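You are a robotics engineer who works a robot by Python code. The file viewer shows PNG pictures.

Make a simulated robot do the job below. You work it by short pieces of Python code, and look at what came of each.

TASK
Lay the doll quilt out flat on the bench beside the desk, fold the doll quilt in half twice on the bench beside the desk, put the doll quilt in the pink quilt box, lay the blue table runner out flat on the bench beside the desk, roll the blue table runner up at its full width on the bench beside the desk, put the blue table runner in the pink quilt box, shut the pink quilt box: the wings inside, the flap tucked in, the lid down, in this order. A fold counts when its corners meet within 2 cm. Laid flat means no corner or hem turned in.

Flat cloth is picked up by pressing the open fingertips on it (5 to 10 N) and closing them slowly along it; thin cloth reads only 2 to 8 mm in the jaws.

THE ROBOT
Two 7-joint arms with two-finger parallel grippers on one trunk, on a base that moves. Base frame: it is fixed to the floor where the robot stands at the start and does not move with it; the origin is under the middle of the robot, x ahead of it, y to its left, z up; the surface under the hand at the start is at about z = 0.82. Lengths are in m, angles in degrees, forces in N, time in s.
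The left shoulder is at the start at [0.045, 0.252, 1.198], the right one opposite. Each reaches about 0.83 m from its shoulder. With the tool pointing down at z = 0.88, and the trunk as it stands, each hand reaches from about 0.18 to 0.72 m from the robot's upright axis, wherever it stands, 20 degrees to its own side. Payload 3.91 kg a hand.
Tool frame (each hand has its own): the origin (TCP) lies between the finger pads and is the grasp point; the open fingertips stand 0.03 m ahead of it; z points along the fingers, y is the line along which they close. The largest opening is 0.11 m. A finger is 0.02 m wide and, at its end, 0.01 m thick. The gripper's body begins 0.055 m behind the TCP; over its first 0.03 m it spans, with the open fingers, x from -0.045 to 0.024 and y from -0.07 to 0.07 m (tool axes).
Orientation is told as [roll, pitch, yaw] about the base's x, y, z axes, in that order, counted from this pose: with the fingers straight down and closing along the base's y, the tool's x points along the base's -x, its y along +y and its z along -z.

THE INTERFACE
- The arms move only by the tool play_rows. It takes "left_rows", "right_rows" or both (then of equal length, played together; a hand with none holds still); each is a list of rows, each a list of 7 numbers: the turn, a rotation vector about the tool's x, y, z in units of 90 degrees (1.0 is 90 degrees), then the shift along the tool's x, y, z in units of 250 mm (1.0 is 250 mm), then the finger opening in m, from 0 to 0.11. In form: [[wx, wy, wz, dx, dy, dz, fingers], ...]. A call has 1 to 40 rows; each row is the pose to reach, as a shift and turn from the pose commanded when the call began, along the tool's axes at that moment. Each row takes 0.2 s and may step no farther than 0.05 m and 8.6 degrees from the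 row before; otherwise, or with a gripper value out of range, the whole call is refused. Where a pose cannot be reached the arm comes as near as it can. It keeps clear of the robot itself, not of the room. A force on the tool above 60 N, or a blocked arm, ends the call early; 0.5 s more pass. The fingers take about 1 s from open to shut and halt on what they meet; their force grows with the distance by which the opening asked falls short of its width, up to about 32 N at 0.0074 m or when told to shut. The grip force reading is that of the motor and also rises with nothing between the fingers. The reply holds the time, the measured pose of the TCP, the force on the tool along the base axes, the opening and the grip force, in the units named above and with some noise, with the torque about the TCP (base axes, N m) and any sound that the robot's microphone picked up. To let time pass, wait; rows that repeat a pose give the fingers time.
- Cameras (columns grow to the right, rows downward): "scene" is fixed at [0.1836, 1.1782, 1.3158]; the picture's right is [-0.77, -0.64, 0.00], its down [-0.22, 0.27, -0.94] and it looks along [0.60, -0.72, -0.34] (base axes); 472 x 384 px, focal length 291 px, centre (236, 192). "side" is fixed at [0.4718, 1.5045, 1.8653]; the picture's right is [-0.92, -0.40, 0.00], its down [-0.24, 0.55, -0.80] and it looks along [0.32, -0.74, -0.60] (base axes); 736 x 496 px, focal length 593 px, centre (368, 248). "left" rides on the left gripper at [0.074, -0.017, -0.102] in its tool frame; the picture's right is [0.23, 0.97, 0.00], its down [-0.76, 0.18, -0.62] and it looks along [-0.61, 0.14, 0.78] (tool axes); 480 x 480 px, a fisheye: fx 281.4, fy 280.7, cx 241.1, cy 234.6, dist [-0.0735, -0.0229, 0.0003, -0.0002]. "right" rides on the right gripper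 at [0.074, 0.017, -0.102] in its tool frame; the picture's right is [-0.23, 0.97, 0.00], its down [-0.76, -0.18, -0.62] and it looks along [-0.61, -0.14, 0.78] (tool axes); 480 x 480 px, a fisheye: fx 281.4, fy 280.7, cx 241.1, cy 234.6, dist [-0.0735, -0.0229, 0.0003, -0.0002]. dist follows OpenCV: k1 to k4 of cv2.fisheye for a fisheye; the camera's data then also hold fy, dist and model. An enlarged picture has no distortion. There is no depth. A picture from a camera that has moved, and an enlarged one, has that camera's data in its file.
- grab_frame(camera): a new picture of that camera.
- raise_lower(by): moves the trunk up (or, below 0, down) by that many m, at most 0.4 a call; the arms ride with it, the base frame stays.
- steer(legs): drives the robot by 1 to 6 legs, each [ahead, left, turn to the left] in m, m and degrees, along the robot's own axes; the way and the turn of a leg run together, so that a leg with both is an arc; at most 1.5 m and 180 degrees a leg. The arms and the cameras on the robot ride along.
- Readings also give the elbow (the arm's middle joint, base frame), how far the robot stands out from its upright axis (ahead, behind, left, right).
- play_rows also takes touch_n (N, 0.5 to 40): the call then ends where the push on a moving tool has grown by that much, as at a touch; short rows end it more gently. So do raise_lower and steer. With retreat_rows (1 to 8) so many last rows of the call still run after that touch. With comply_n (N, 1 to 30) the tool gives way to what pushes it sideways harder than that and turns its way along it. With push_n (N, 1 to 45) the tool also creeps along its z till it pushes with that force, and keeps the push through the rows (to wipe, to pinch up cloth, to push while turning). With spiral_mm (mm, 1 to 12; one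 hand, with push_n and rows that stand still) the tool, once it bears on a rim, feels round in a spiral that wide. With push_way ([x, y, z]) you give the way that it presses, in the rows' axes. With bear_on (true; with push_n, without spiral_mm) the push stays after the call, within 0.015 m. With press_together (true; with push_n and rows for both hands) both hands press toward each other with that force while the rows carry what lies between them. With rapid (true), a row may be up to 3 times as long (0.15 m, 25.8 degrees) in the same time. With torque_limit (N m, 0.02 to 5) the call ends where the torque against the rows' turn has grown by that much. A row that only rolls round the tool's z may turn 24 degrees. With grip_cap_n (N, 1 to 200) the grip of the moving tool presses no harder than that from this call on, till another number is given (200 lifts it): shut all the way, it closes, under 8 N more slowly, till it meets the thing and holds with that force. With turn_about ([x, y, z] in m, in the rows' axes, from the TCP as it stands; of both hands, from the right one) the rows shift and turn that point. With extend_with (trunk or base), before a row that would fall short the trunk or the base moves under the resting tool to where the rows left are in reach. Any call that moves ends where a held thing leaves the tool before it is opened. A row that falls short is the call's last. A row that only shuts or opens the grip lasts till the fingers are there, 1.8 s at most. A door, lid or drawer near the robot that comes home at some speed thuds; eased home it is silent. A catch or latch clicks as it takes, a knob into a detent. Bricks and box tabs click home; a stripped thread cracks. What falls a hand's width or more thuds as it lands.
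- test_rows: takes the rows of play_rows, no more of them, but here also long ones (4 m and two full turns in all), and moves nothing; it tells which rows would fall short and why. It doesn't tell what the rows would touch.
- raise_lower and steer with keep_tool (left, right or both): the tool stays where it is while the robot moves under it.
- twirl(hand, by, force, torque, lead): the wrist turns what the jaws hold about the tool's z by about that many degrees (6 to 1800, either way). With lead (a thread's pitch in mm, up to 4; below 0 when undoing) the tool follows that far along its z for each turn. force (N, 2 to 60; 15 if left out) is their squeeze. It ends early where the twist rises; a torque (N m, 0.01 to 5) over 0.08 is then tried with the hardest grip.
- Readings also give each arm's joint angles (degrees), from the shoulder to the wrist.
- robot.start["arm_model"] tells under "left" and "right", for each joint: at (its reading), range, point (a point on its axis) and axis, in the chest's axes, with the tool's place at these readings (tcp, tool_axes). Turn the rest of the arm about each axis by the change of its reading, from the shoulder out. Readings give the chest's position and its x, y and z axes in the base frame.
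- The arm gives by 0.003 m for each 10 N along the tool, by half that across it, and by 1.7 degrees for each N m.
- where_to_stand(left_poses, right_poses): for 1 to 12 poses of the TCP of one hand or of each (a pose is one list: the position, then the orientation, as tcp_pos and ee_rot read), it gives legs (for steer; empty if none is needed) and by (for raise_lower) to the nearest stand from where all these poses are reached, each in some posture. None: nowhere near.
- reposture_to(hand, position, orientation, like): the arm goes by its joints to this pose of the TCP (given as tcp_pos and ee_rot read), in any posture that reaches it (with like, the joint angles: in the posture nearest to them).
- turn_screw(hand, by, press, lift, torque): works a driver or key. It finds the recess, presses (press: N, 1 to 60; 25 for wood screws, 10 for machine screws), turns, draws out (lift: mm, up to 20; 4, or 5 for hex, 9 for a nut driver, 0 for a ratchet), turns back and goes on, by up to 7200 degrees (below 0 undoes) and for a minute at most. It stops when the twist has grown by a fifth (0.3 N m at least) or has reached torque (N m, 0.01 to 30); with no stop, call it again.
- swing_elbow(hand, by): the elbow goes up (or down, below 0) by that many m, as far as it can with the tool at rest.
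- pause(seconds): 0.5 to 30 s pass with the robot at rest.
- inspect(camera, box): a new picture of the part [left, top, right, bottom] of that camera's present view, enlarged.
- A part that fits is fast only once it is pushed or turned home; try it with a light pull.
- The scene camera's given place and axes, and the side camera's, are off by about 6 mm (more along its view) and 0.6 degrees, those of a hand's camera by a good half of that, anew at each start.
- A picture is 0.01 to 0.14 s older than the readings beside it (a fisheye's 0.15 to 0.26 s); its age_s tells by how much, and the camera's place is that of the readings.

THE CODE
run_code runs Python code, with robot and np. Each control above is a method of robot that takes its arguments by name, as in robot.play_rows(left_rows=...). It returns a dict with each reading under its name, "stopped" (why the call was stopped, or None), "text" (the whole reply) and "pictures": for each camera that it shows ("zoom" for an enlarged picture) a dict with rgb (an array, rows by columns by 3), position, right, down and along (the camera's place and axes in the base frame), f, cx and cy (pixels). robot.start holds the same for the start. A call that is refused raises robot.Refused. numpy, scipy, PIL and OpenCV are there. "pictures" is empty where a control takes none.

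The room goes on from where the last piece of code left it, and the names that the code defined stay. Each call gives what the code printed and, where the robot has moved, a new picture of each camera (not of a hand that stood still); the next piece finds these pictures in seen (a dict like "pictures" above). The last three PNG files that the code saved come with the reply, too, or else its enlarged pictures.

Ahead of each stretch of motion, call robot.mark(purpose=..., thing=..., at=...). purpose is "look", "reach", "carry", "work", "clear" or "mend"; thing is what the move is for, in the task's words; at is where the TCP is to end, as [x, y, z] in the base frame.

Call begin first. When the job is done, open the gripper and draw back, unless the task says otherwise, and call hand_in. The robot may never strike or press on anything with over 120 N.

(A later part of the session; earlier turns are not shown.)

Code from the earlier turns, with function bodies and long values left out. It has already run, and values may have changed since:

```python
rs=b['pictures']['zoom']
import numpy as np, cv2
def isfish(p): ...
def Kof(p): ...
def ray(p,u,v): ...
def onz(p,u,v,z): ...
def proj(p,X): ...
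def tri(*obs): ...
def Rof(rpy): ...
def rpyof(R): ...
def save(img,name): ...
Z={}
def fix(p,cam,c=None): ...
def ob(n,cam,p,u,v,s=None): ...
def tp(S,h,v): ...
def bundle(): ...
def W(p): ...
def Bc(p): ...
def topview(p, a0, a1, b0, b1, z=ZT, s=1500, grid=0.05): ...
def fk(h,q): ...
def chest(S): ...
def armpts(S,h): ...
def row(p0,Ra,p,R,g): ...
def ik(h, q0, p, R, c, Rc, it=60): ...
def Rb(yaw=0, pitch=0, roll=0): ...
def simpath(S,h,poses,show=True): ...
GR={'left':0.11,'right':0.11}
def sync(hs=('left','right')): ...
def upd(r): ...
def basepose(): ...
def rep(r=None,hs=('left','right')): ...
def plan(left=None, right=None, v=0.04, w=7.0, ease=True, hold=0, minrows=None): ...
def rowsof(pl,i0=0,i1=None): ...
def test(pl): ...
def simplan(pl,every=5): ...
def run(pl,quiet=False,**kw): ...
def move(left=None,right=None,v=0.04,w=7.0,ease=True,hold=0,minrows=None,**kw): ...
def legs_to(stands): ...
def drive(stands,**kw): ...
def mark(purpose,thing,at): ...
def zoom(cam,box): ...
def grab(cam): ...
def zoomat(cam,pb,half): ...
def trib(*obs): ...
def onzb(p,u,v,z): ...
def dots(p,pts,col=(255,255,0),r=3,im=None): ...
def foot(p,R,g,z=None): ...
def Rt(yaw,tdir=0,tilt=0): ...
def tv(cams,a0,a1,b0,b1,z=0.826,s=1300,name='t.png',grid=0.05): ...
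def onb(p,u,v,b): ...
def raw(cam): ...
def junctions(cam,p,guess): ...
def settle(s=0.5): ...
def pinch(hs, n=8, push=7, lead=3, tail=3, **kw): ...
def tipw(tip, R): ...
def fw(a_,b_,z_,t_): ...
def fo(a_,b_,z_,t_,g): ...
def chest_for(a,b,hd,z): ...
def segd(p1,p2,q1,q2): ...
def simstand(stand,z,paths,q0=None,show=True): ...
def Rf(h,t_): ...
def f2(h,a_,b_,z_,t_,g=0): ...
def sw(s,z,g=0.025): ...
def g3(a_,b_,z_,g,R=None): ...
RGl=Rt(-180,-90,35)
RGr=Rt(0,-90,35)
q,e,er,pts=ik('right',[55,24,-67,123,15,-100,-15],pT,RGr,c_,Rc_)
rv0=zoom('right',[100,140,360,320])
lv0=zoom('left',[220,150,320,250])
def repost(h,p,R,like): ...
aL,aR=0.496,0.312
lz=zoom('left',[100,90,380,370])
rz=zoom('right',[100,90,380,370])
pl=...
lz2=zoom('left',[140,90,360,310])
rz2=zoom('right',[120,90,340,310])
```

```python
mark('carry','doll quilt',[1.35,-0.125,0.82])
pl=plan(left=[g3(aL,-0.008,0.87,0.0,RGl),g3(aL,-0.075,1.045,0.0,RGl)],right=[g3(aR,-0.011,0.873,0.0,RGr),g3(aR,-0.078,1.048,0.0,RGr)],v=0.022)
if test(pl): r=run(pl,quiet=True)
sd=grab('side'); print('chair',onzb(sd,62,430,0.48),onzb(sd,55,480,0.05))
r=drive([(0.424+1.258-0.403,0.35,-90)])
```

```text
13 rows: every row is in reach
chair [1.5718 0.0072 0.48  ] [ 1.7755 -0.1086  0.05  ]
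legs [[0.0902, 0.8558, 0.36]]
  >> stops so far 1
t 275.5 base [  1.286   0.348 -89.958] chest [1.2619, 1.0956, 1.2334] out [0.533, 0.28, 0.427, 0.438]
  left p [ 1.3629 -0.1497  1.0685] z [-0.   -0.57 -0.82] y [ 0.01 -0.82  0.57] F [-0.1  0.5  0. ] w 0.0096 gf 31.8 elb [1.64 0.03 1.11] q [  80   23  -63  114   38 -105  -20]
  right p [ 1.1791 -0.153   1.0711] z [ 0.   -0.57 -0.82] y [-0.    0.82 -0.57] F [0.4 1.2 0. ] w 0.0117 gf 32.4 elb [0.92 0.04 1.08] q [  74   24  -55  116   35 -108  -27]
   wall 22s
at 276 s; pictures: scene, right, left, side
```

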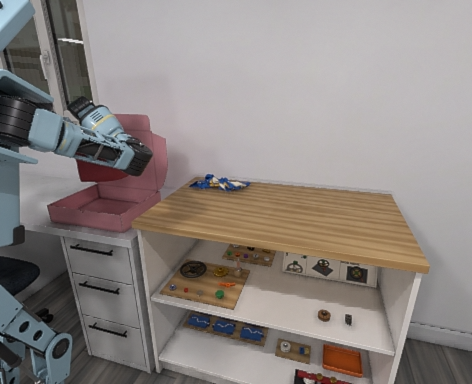

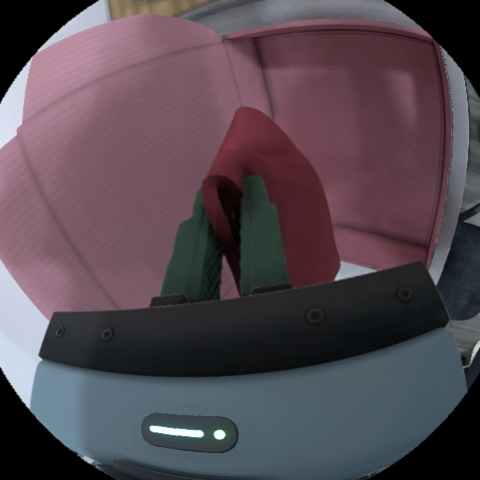

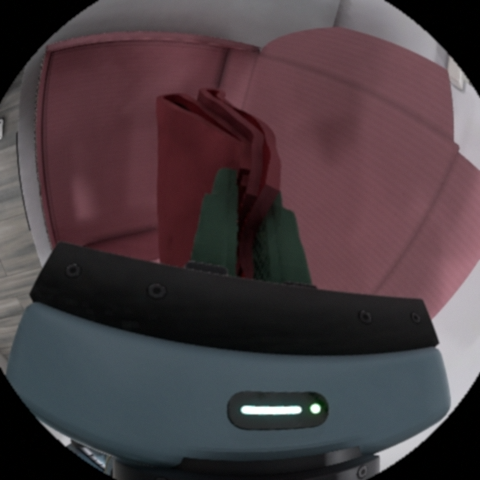

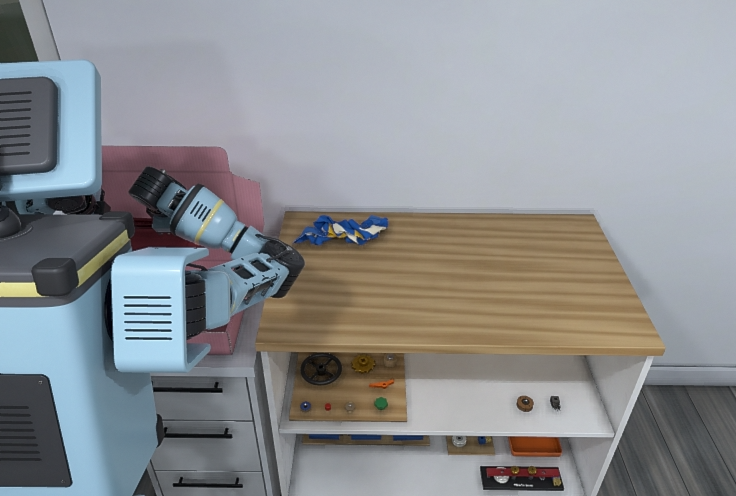

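```python
lf=grab('left'); rt=grab('right')
print('bottom L',onzb(lf,158,98,0.885),onzb(lf,212,90,0.885),'bottom R',onzb(rt,243,107,0.885))
print('box check', onzb(lf,48,47,0.823), onzb(lf,260,50,0.823), onzb(rt,222,38,0.823), onzb(rt,437,38,0.823))
```

```text
bottom L [ 1.3747 -0.1668  0.885 ] [ 1.3851 -0.226   0.885 ] bottom R [ 1.1725 -0.2789  0.885 ]
box check [ 1.447  -0.0343  0.823 ] [ 1.4454 -0.3223  0.823 ] [ 1.0731 -0.33    0.823 ] [ 1.0733 -0.0346  0.823 ]
at 276 s; pictures: none, as the robot has not moved
```

```python
aL,aR=1.386,1.202
def gb(h,b_,z_,t_,g=0.0):
    R=Rt(-180 if h=='left' else 0,-90,t_); return (tipw([aL if h=='left' else aR,b_,z_],R),R,g)
path=[(-0.245,0.975,17),(-0.266,0.925,14),(-0.245,0.895,20),(-0.185,0.835,33),(-0.135,0.792,35)]
mark('carry','doll quilt',[aL,-0.118,0.817])
pl=plan(left=[gb('left',*x) for x in path],right=[gb('right',*x) for x in path],v=[0.025,0.016,0.013,0.016,0.013])
simplan(pl,9)
if test(pl): r=run(pl)
lz2=zoom('left',[120,60,440,380]); rz2=zoom('right',[40,60,360,380]); save(np.hstack([lz2['rgb'],rz2['rgb']]),'u.png')
```

```text
sim left 8 [ 1.386 -0.259  0.953] q [ 80  14 -63  69  49 -90 -44] err 0.000 0.0 elb [1.59 0.02 1.1 ]
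 sim left 17 [ 1.386 -0.167  0.859] q [ 62  26 -72  99  22 -79 -22] err 0.000 0.0 elb [1.66 0.08 1.02]
 sim left 23 [ 1.386 -0.118  0.817] q [ 56  28 -76 104  12 -78 -16] err 0.000 0.0 elb [1.67 0.11 1.  ]
 sim right 8 [ 1.202 -0.259  0.953] q [ 77  10 -57  68  43 -92 -46] err 0.000 0.0 elb [1.   0.02 1.09]
 sim right 17 [ 1.202 -0.167  0.859] q [ 58  22 -66  97  18 -82 -26] err 0.000 0.0 elb [0.94 0.09 1.  ]
 sim right 23 [ 1.202 -0.118  0.817] q [ 51  24 -70 102   9 -80 -20] err 0.000 0.0 elb [0.92 0.13 0.98]
24 rows: every row is in reach
  >> left joints allow a turn about the tool's z of [210.0, -170.0]
  >> right joints allow a turn about the tool's z of [150.0, -210.0]
  >> stops so far 1
t 281.4 base [  1.286   0.348 -89.958] chest [1.2608, 1.0932, 1.2313] out [0.498, 0.28, 0.451, 0.429]
  left p [ 1.3854 -0.1165  0.8178] z [-0.   -0.57 -0.82] y [-0.   -0.82  0.57] F [-1.  -0.3 -0.2] w 0.0096 gf 31.6 elb [1.67 0.11 1.  ] q [ 55  28 -75 104  13 -78 -16]
  right p [ 1.2024 -0.1173  0.8165] z [ 0.   -0.58 -0.82] y [-0.    0.82 -0.58] F [ 1.7 -0.5 -0.4] w 0.0115 gf 31.6 elb [0.92 0.13 0.98] q [ 50  24 -69 102   9 -80 -21]
   (24 rows, wall 24s)
at 281 s; pictures: scene, right, left, side, u.png
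```

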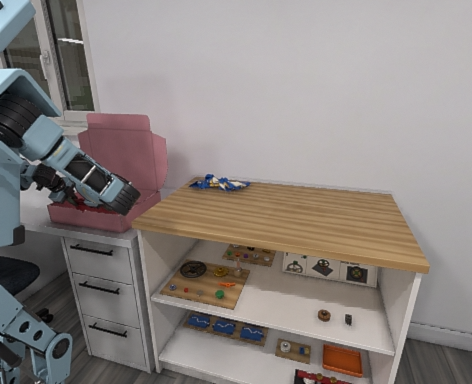

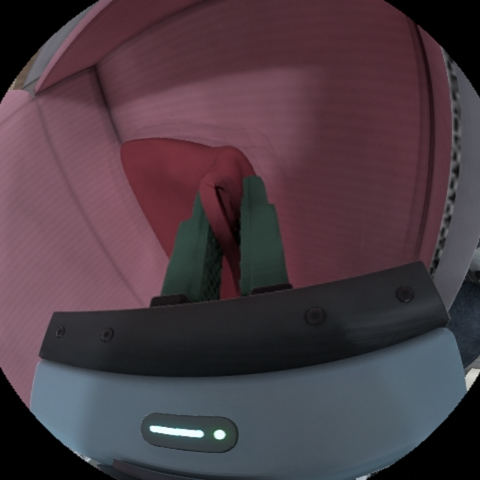

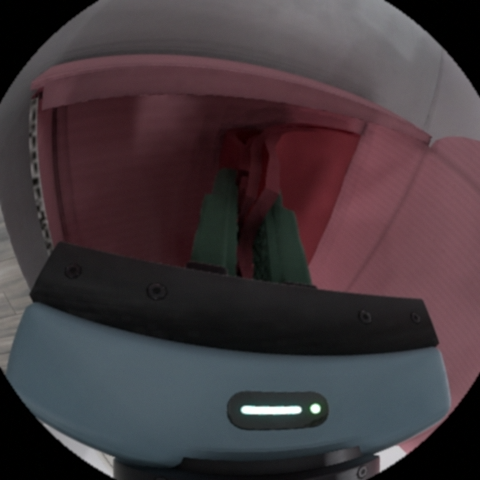

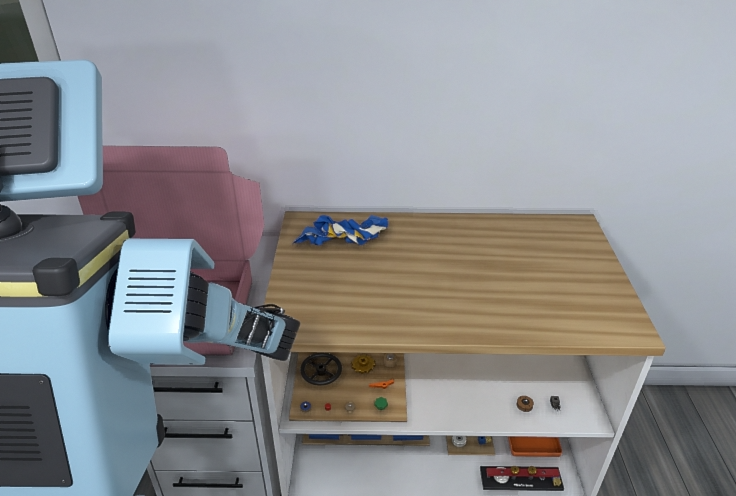

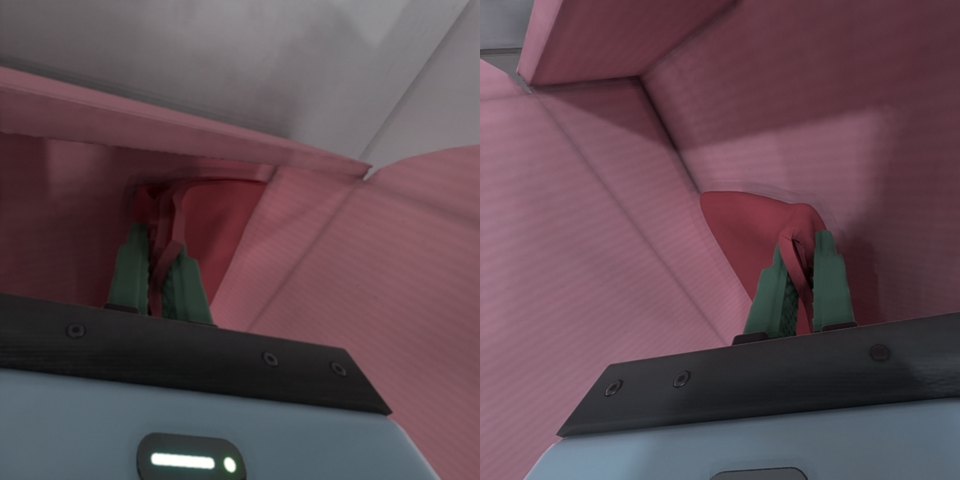

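```python
mark('clear','doll quilt',[aL,-0.09,0.96])
path=[(-0.134,0.794,35,0.04),(-0.108,0.825,35,0.045),(-0.10,0.87,25,0.045),(-0.12,0.91,10,0.045)]
pl=plan(left=[gb('left',*x) for x in path],right=[gb('right',*x) for x in path],v=[0.005,0.011,0.02,0.02],minrows=[3,1,1,1],hold=1)
if test(pl): r=run(pl)
lz2=zoomat('left',[1.40,-0.105,0.765],0.05); save(lz2['rgb'],'u.png')
tv(['left','right'],1.05,1.47,-0.35,-0.01,z=0.77,s=1750,grid=0.05)
```

```text
15 rows: every row is in reach
  >> left joints allow a turn about the tool's z of [160.0, -210.0]
  >> right joints allow a turn about the tool's z of [210.0, -160.0]
  >> stops so far 1
t 290.0 base [  1.286   0.348 -89.958] chest [1.2606, 1.0937, 1.2318] out [0.51, 0.28, 0.436, 0.411]
  left p [ 1.3858 -0.1137  0.9409] z [-0.01 -0.18 -0.98] y [-0.   -0.98  0.18] F [ 0.1  0.7 -1. ] w 0.0455 gf 0.2 elb [1.65 0.06 1.05] q [  67   24  -60  104   49 -104  -26]
  right p [ 1.2024 -0.1146  0.9407] z [-0.   -0.17 -0.99] y [-0.    0.99 -0.17] F [ 0.8 -0.5  0.9] w 0.0448 gf 0.0 elb [0.94 0.06 1.04] q [  66   20  -58  103   46 -106  -27]
   (15 rows, wall 27s)
at 290 s; pictures: scene, right, left, side, u.png, t.png
```

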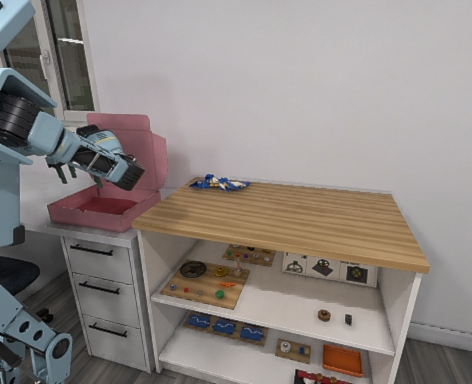

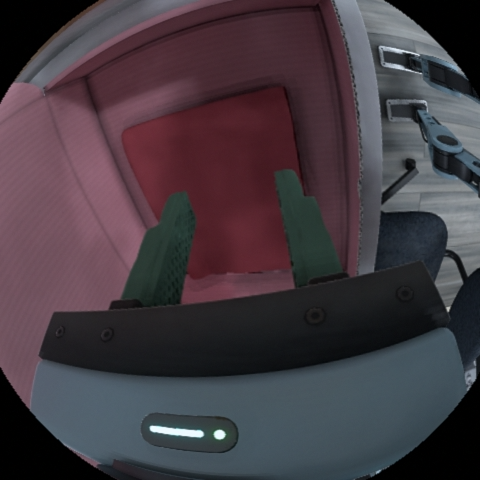

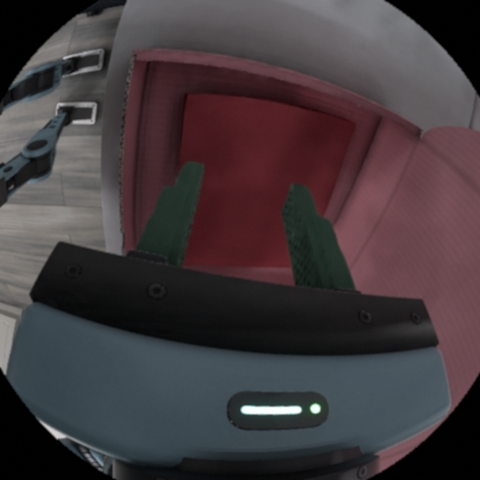

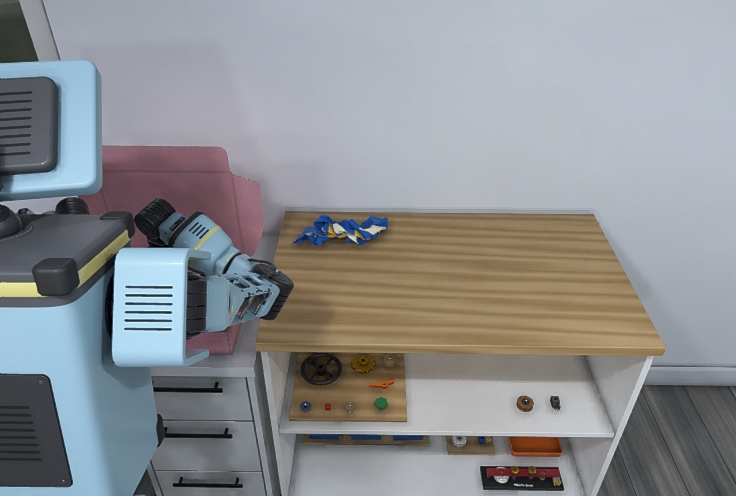

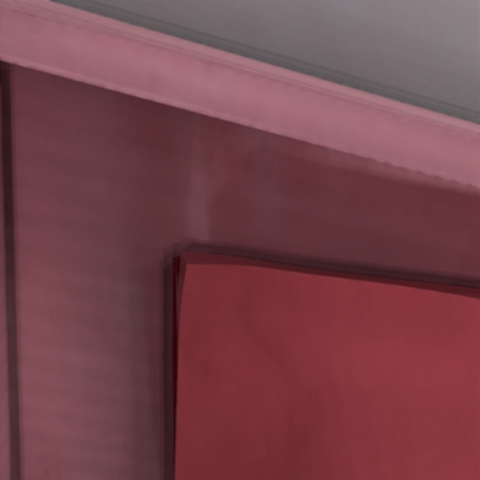

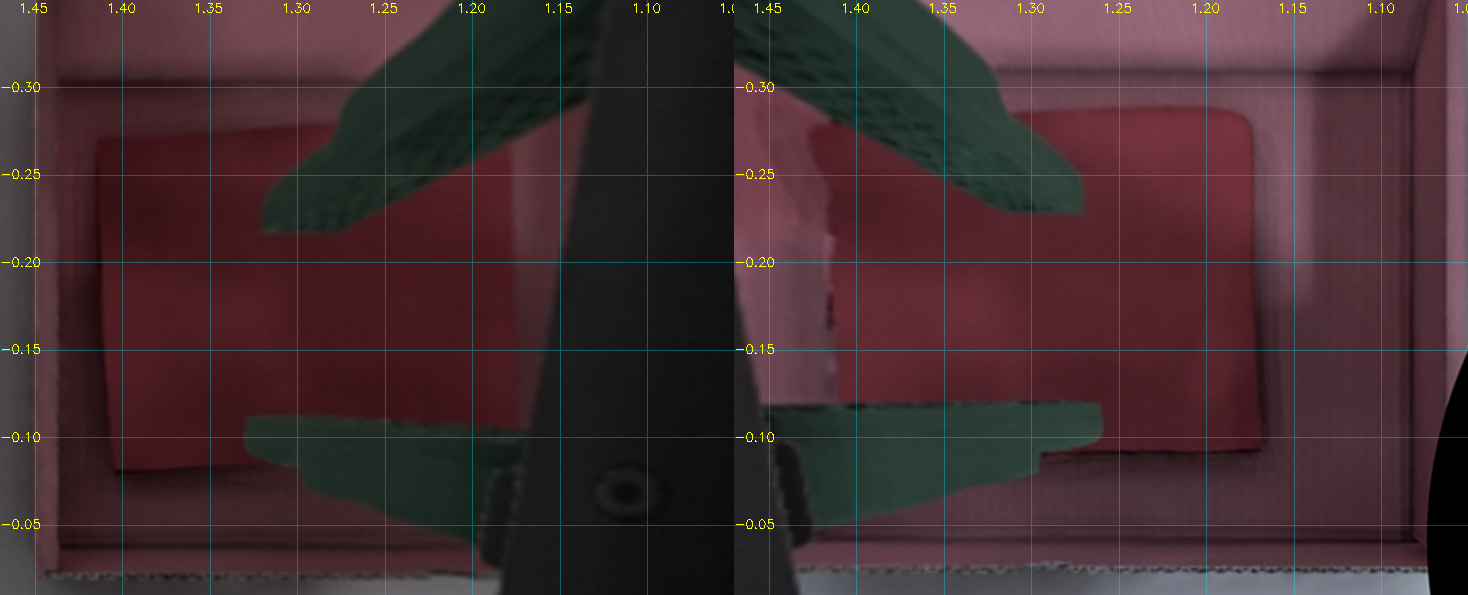

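```python
mark('clear','doll quilt',[1.36,0.03,0.95])
pl=plan(left=[([1.36,0.035,0.95],Rt(-165),0.05)],right=[([1.12,0.0,1.0],Rt(-60),0.05)],v=0.03)
if test(pl): r=run(pl)
lz2=zoomat('left',[1.395,-0.09,0.76],0.04); im=np.clip(lz2['rgb'].astype(float)*1.8,0,255).astype(np.uint8); save(cv2.resize(im,None,fx=1.5,fy=1.5,interpolation=cv2.INTER_CUBIC),'u.png')
```

```text
11 rows: every row is in reach
  >> left joints allow a turn about the tool's z of [200.0, -160.0]
  >> right joints allow a turn about the tool's z of [120.0, -220.0]
  >> stops so far 1
t 292.8 base [  1.286   0.348 -89.958] chest [1.2608, 1.0934, 1.2316] out [0.398, 0.28, 0.445, 0.532]
  left p [1.3602 0.0349 0.9496] z [-0. -0. -1.] y [ 0.26 -0.97  0.  ] F [-0.7 -0.2  1. ] w 0.0506 gf 0.0 elb [1.67 0.04 1.1 ] q [  79   28  -81  126   69 -100   19]
  right p [ 1.119  -0.0007  1.0006] z [ 0. -0. -1.] y [0.87 0.5  0.  ] F [-0.5  0.3  0.4] w 0.0498 gf 0.0 elb [0.83 0.08 1.14] q [  83   44  -73  128   78 -101   52]
   (11 rows, wall 2s)
at 293 s; pictures: scene, right, left, side, u.png
```

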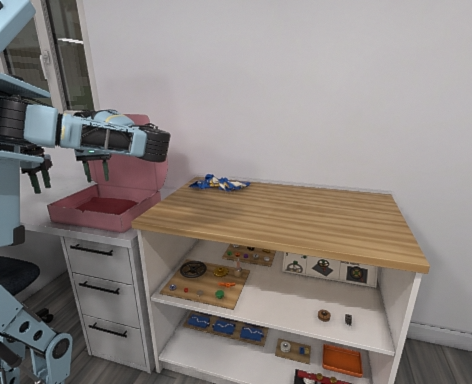

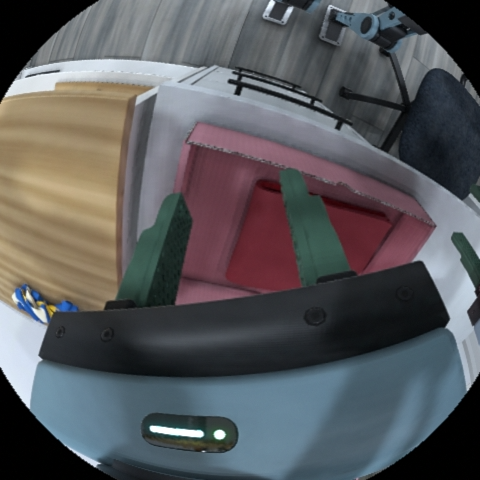

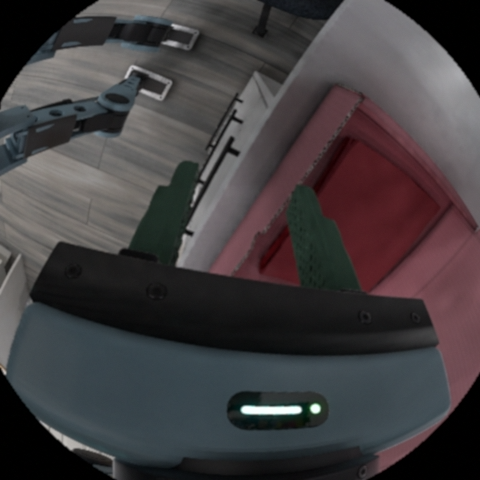

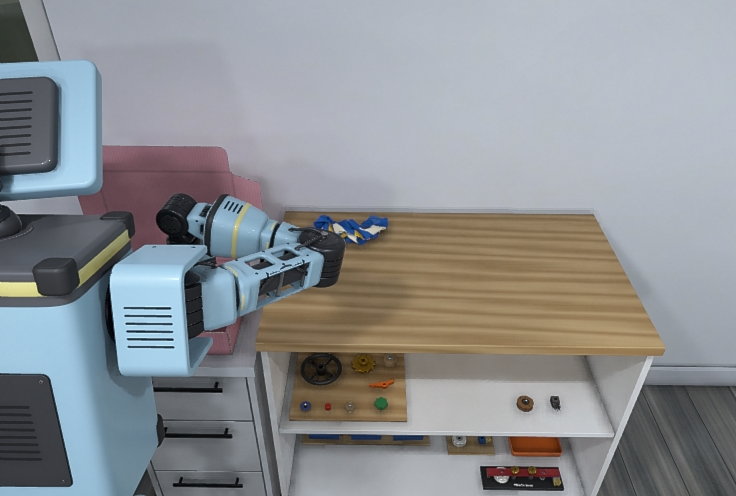

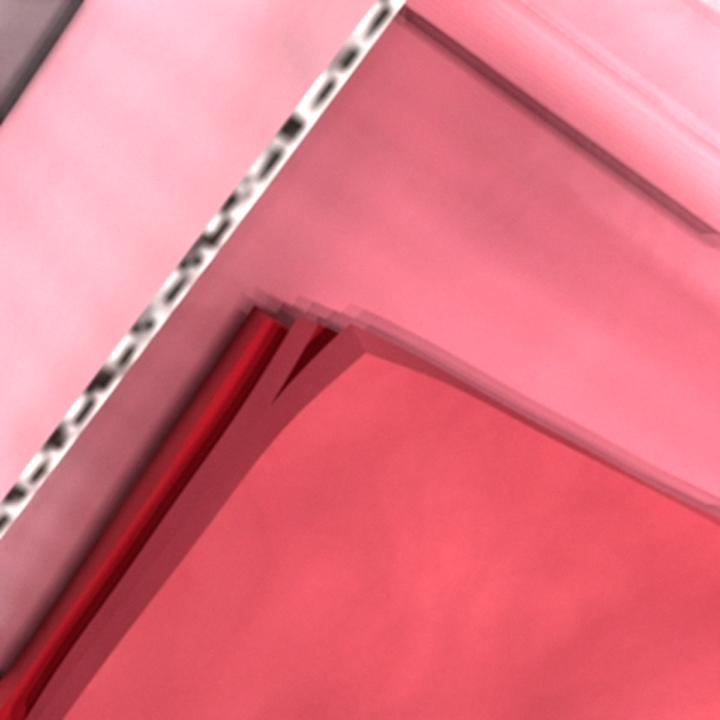

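```python
def bright(p,k=1.8,s=1.5): return cv2.resize(np.clip(p['rgb'].astype(float)*k,0,255).astype(np.uint8),None,fx=s,fy=s,interpolation=cv2.INTER_CUBIC)
lz3=zoomat('left',[1.30,-0.09,0.76],0.12); rz3=zoomat('right',[1.36,-0.09,0.765],0.06); rz4=zoomat('right',[1.25,-0.09,0.765],0.1)
save(np.hstack([bright(lz3),bright(rz3,1.3)]),'u.png'); save(bright(rz4,1.3),'t.png')
for z in (0.765,0.775,0.785): print(z,'A',onzb(lz2,365/1.5,352/1.5,z),'C',onzb(lz2,320/1.5,322/1.5,z-0.007),'Eroll',onzb(lz2,262/1.5,312/1.5,z-0.02))
print(Bc(lz2['position']))
```

```text
0.765 A [ 1.4047 -0.0876  0.765 ] C [ 1.4042 -0.0827  0.758 ] Eroll [ 1.4003 -0.081   0.745 ]
0.775 A [ 1.4053 -0.082   0.775 ] C [ 1.4049 -0.0774  0.768 ] Eroll [ 1.4011 -0.076   0.755 ]
0.785 A [ 1.406  -0.0764  0.785 ] C [ 1.4056 -0.0721  0.778 ] Eroll [ 1.4018 -0.071   0.765 ]
[1.4244 0.0745 1.0541]
at 293 s; pictures: u.png, t.png
```

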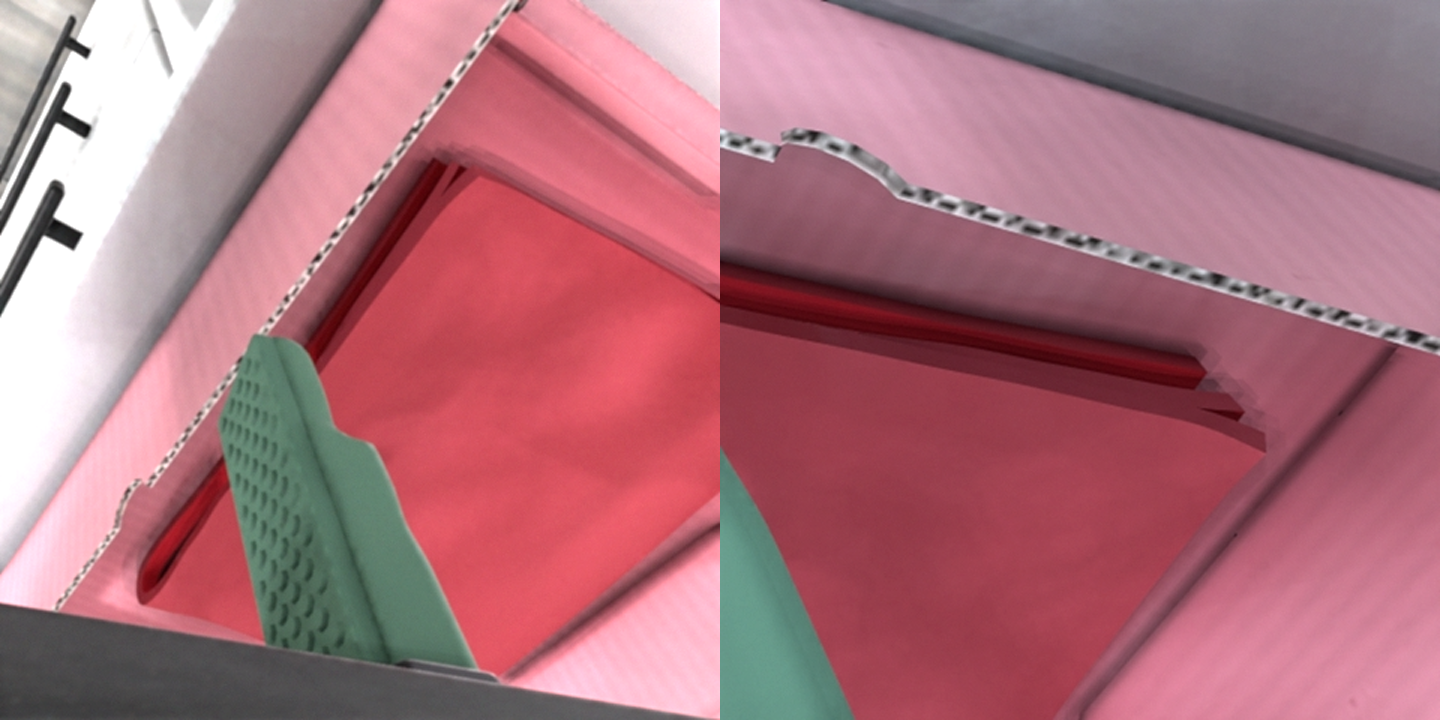

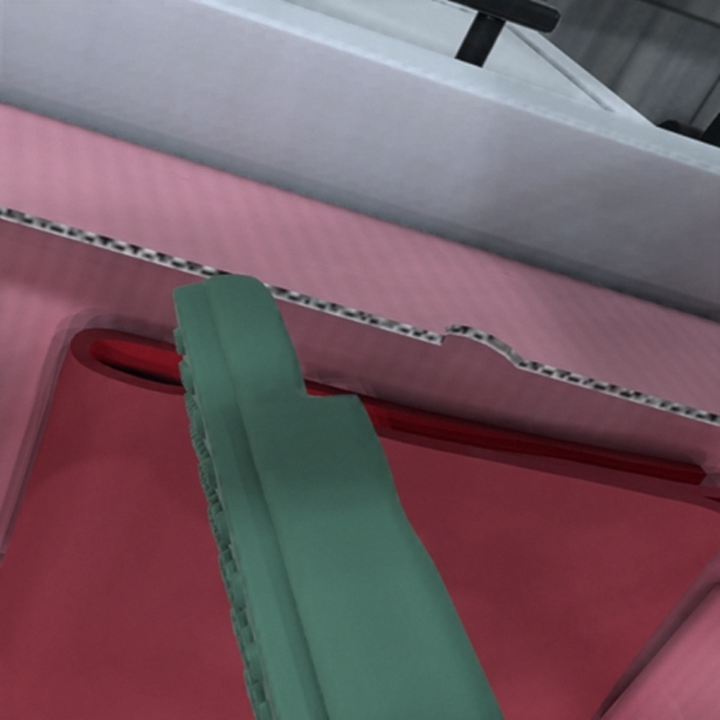

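```python
RS=fix(rs,'side')
c5=zoom('scene',[185,160,255,205]); r5=zoom('right',[0,255,100,345])
save(cv2.resize(RS['rgb'][110:330,50:640],None,fx=2.4,fy=2.4,interpolation=cv2.INTER_CUBIC),'t.png')
save(np.hstack([cv2.resize(c5['rgb'],None,fx=1.875,fy=1.875,interpolation=cv2.INTER_CUBIC),cv2.resize(r5['rgb'],None,fx=1.5,fy=1.5,interpolation=cv2.INTER_CUBIC)]),'u.png')
tv([RS],0.6,1.0,-0.6,-0.35,z=0.83,s=3000,grid=0.05,name='v.png')
```

```text
at 293 s; pictures: t.png, u.png, v.png
```

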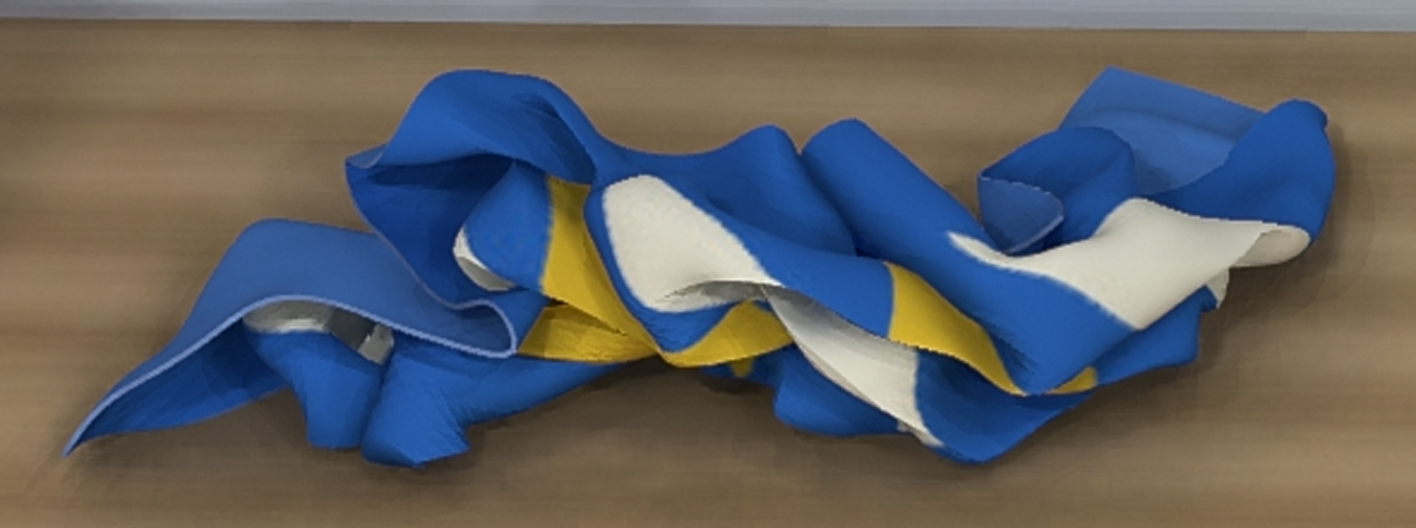

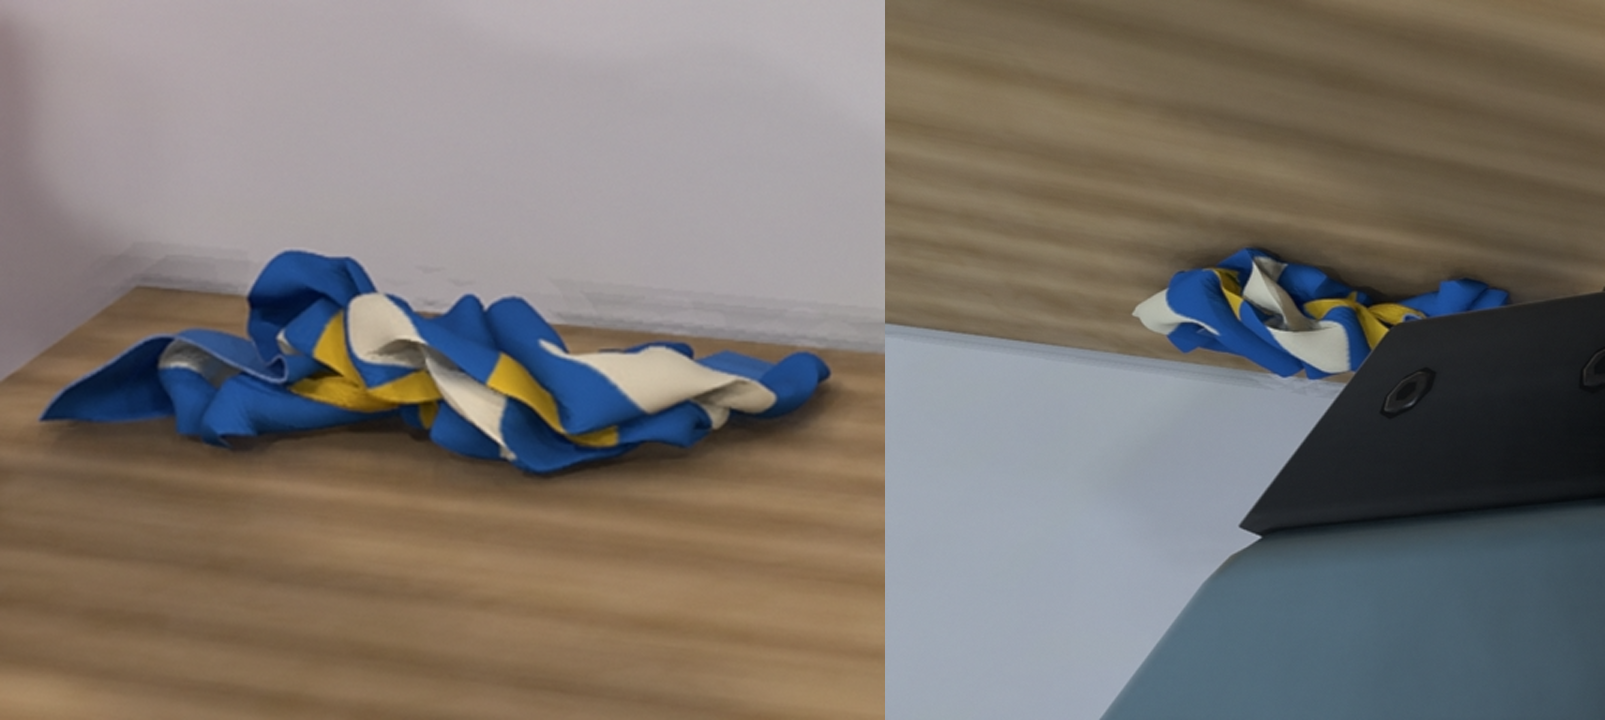

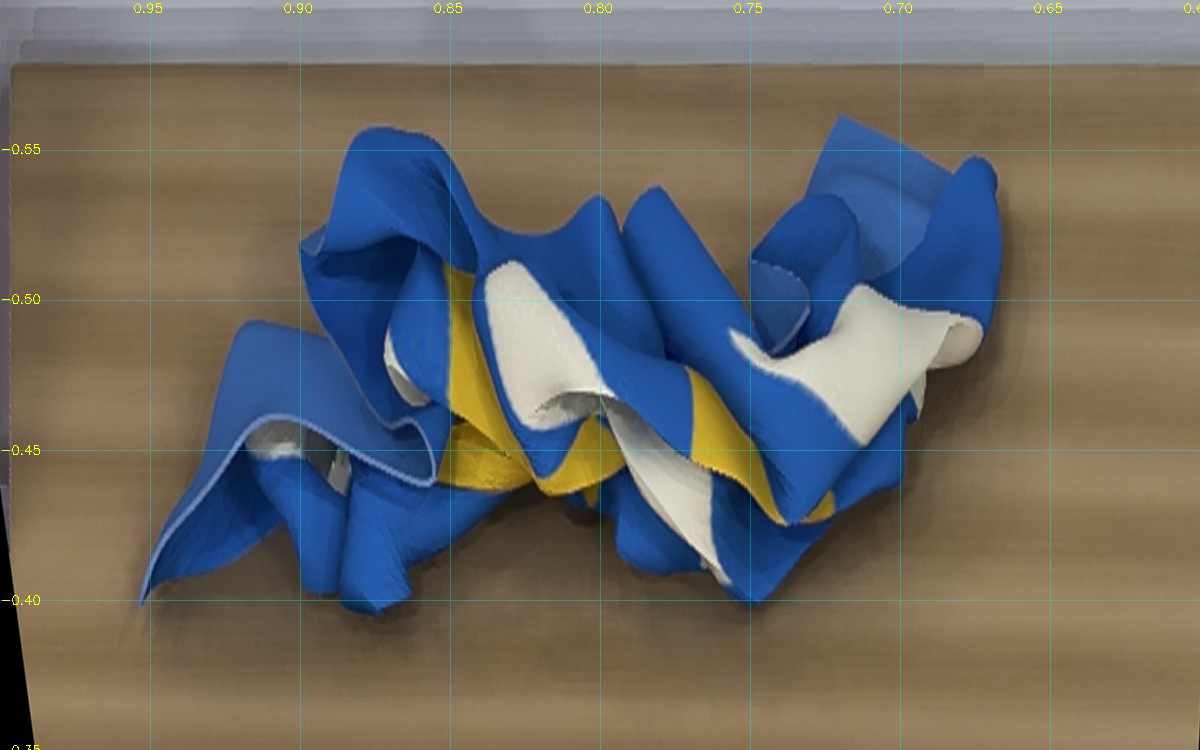

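```python
mark('reach','blue table runner',[0.935,-0.42,0.853])
r=drive([(1.13,0.305,-90)])
pl=plan(right=[([0.92,-0.2,1.06],Rt(-60,-90,5),0.05),([0.90,-0.34,1.09],Rt(-60,-90,12),0.05)],left=[([1.27,-0.02,1.06],Rt(-140),0.05),([1.32,-0.04,1.12],Rt(-115),0.05)],v=0.04)
if test(pl):
    r=run(pl,quiet=True)
    r=robot.raise_lower(by=-0.15); upd(r); sync(); rep(r)
rv=zoom('right',[60,60,420,420]); save(cv2.resize(rv['rgb'],None,fx=1.8,fy=1.8,interpolation=cv2.INTER_CUBIC),'u.png')
```

```text
legs [[0.0429, -0.1563, -0.04]]
  >> stops so far 1
t 294.7 base [  1.125   0.305 -89.858] chest [1.131, 0.9927, 1.2333] out [0.399, 0.28, 0.444, 0.533]
  left p [ 1.2013 -0.0084  0.9497] z [ 0.  0. -1.] y [ 0.26 -0.97  0.  ] F [-0.3 -0.5  0.6] w 0.0506 gf 0.1 elb [ 1.51 -0.    1.1 ] q [  79   28  -81  126   69 -100   19]
  right p [ 0.9608 -0.0445  1.0007] z [ 0. -0. -1.] y [0.87 0.5  0.  ] F [-0.  -0.1  0.3] w 0.0498 gf 0.1 elb [0.67 0.03 1.14] q [  83   44  -73  128   78 -101   52]
   wall 1s
10 rows: every row is in reach
  >> stops so far 1
t 299.4 base [  1.125   0.305 -89.858] chest [1.1524, 0.9493, 1.0783] out [0.682, 0.31, 0.548, 0.451]
  left p [ 1.3234 -0.0401  0.9716] z [ 0. -0. -1.] y [ 0.91 -0.42  0.  ] F [ 0.4  0.5 -0.4] w 0.0506 gf 0.0 elb [ 1.6  -0.02  1.03] q [ 108   45  -54  137  103 -115   67]
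  right p [ 0.9046 -0.3389  0.9415] z [-0.   -0.21 -0.98] y [ 0.86  0.49 -0.11] F [-0.4 -0.8 -1.2] w 0.0498 gf 0.0 elb [ 0.75 -0.07  0.98] q [ 102   24  -43   79   52 -111    4]
at 299 s; pictures: scene, right, left, side, u.png
```

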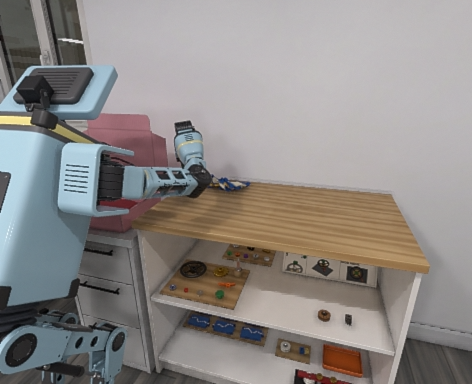

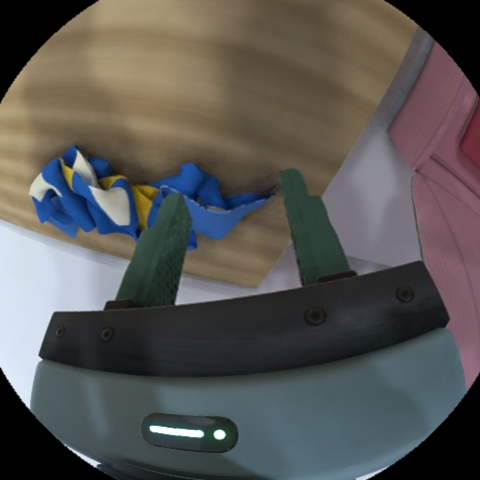

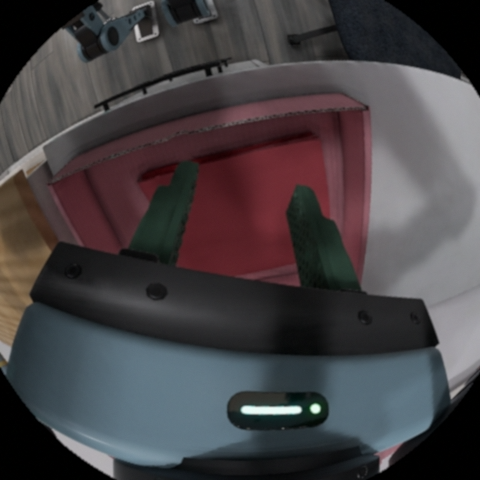

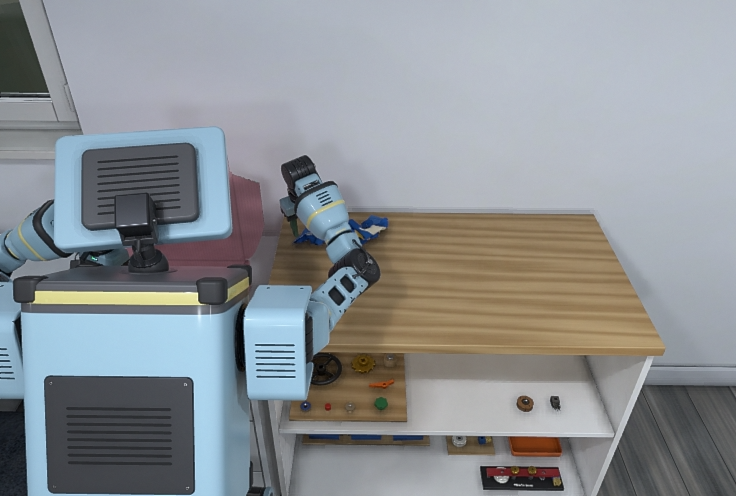

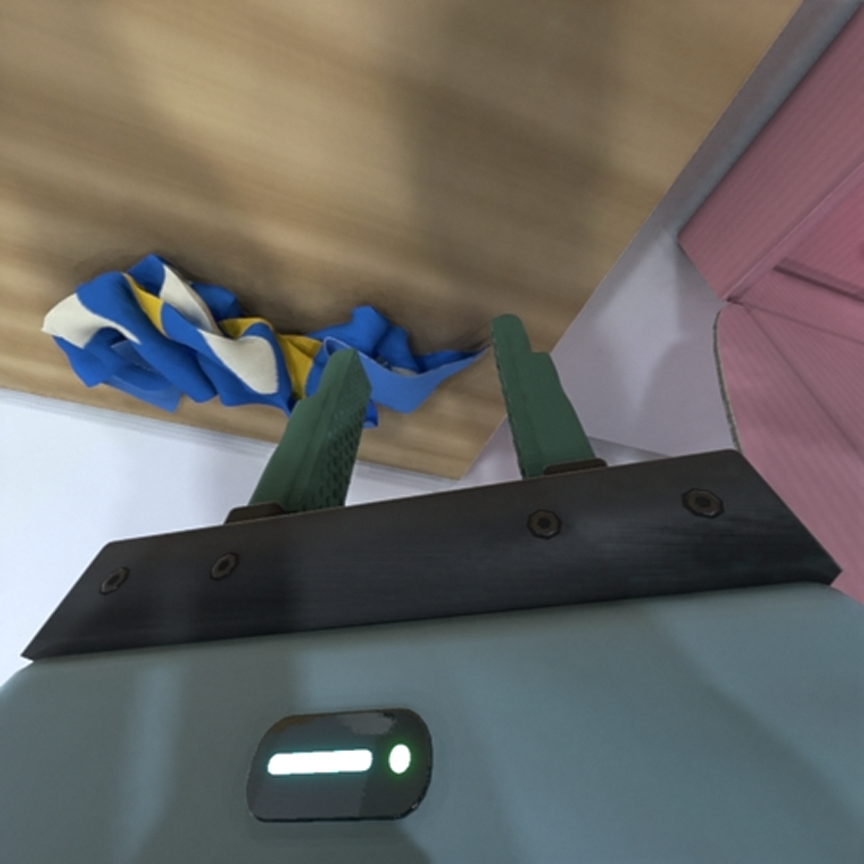

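```python
rz=zoom('right',[185,145,295,255])
ZS=fix(Z['sBL'],'side'); ZC=fix(Z['cBL'],'scene')
save(cv2.resize(rz['rgb'],None,fx=1.5,fy=1.5,interpolation=cv2.INTER_CUBIC),'u.png')
def t2(u,v): return (RS,50+u/2.4,110+v/2.4)
def c2_(u,v): return (c5,u/1.875,v/1.875)
print('P1',trib(t2(66,455),c2_(41,419)))
print('hem top',trib(t2(290,297),c2_(175,340)),'hem bend',trib(t2(512,350),c2_(286,382)))
print('P2?',trib(t2(346,163),c2_(248,298)))
print('low hem end',trib(t2(285,385),c2_(168,414)))
print('P3',trib(t2(1110,67),c2_(713,351)))
```

```text
P1 (array([ 0.9533, -0.4013,  0.8276]), array([0.1, 0.1]))
hem top (array([ 0.9026, -0.4198,  0.859 ]), array([0.3, 0.3])) hem bend (array([ 0.8531, -0.4135,  0.8488]), array([0.4, 0.4]))
P2? (array([ 0.8941, -0.4726,  0.8604]), array([0.9, 0.9]))
low hem end (array([ 0.9078, -0.4259,  0.8276]), array([2.5, 2.5]))
P3 (array([ 0.7211, -0.5619,  0.8272]), array([2.5, 2.5]))
at 299 s; pictures: u.png
```

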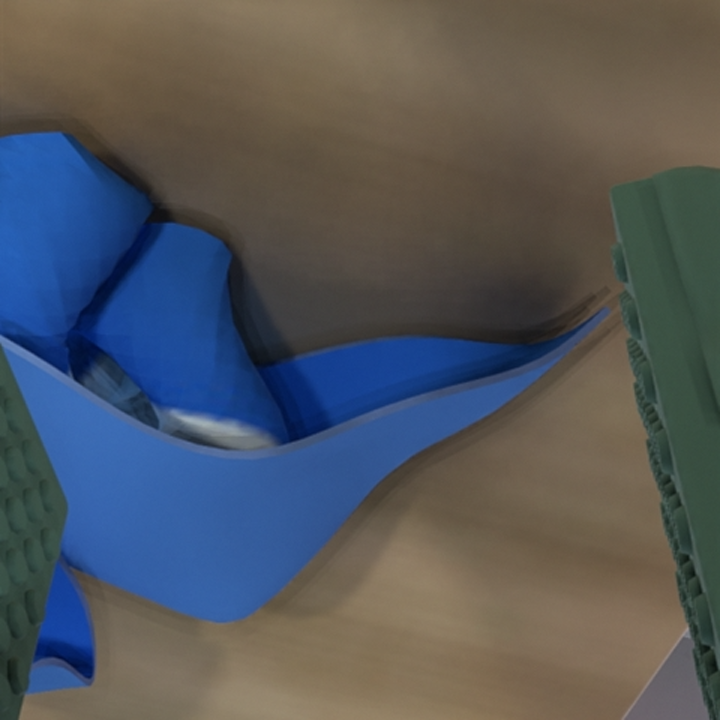

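```python
print(trib(t2(66,455),(rz,607/1.5,310/1.5)),trib(t2(290,297),(rz,250/1.5,455/1.5)))
Rp=Rt(35,-145,10)
pl=plan(right=[(tipw([0.932,-0.40,0.885],Rp),Rp,0.048),(tipw([0.9365,-0.413,0.85],Rp),Rp,0.048),(tipw([0.9365,-0.413,0.8245],Rp),Rp,0.048)],v=[0.03,0.018,0.008],w=8)
if test(pl): r=run(pl)
rz=zoom('right',[140,100,340,300]); save(rz['rgb'],'u.png')
```

```text
(array([ 0.9543, -0.4043,  0.8258]), array([0.6, 0.6])) (array([ 0.9049, -0.4205,  0.8581]), array([2., 2.]))
20 rows: every row is in reach
  >> right joints allow a turn about the tool's z of [280.0, -70.0]
  >> stops so far 1
t 304.0 base [  1.128   0.307 -89.958] chest [1.1541, 0.9478, 1.0789] out [0.771, 0.31, 0.548, 0.342]
  right p [ 0.9383 -0.4097  0.8521] z [-0.14 -0.1  -0.99] y [-0.57  0.82  0.  ] F [-0.4 -0.9 -1.8] w 0.0487 gf 0.0 elb [ 0.86 -0.1   1.03] q [ 113    7  -69   34   59  -92 -100]
   (20 rows, wall 5s)
at 304 s; pictures: scene, right, side, u.png
```

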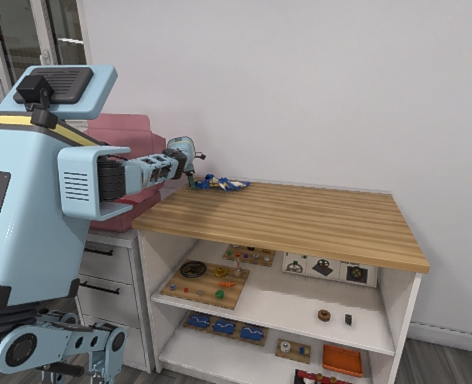

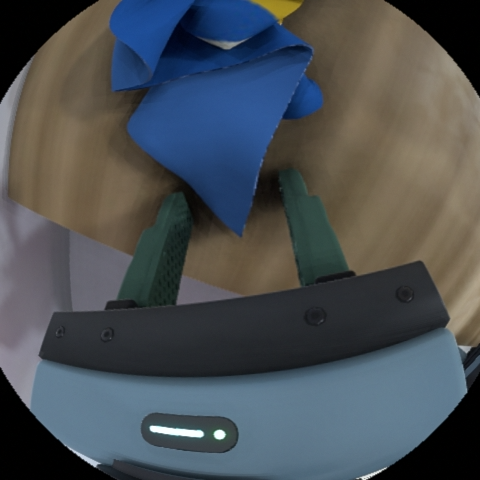

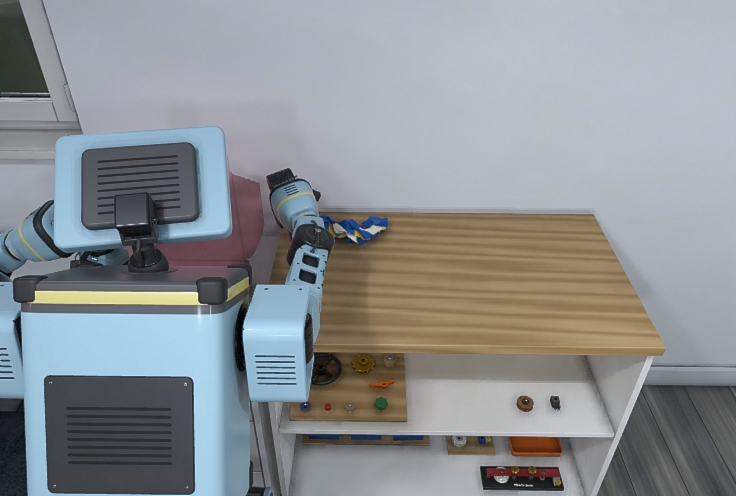

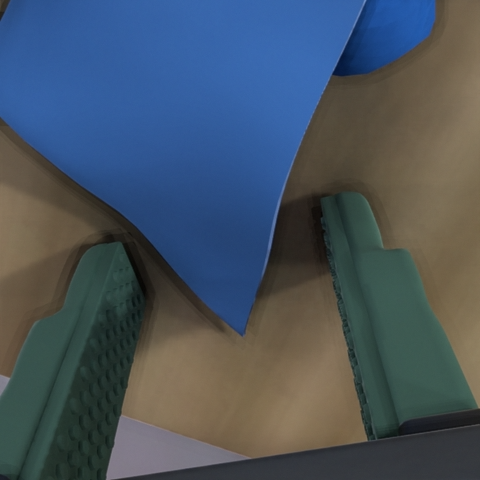

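```python
def grip(hs,g=0.0,n=2):
    rows={h+'_rows':[[0,0,0,0,0,0,float(GR[h]+(g-GR[h])*(i+1)/n)] for i in range(n)] for h in hs}
    r=robot.play_rows(**rows); upd(r)
    for h in hs: GR[h]=g
    rep(r,hs); return r
r=grip(['right'])
mark('work','blue table runner',[0.88,-0.2,1.08])
pl=plan(right=[([0.935,-0.40,0.89],None,0),([0.90,-0.27,1.0],Rt(15,-120,10),0),([0.88,-0.2,1.08],Rt(0,-90,15),0)],v=0.028)
if test(pl): r=run(pl)
```

```text
>> right joints allow a turn about the tool's z of [280.0, -70.0]
  >> stops so far 1
t 305.5 base [  1.128   0.307 -89.958] chest [1.154, 0.9481, 1.0789] out [0.77, 0.31, 0.548, 0.343]
  right p [ 0.9393 -0.4112  0.8535] z [-0.14 -0.1  -0.99] y [-0.57  0.82  0.  ] F [-0.4  0.6  3.1] w 0.002 gf 31.7 elb [ 0.86 -0.1   1.03] q [ 113    7  -69   35   59  -92 -100]
14 rows: every row is in reach
  >> right joints allow a turn about the tool's z of [200.0, -140.0]
  >> stops so far 1
t 308.8 base [  1.128   0.307 -89.958] chest [1.1529, 0.95, 1.0765] out [0.546, 0.311, 0.547, 0.561]
  right p [ 0.8773 -0.1996  1.0797] z [ 0.   -0.26 -0.97] y [ 0.    0.97 -0.26] F [-0.3  0.  -0.7] w 0.002 gf 31.7 elb [0.64 0.01 1.14] q [ 138   50  -76  107   96 -104  -32]
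   (14 rows, wall 16s)
at 309 s; pictures: scene, right, side
```

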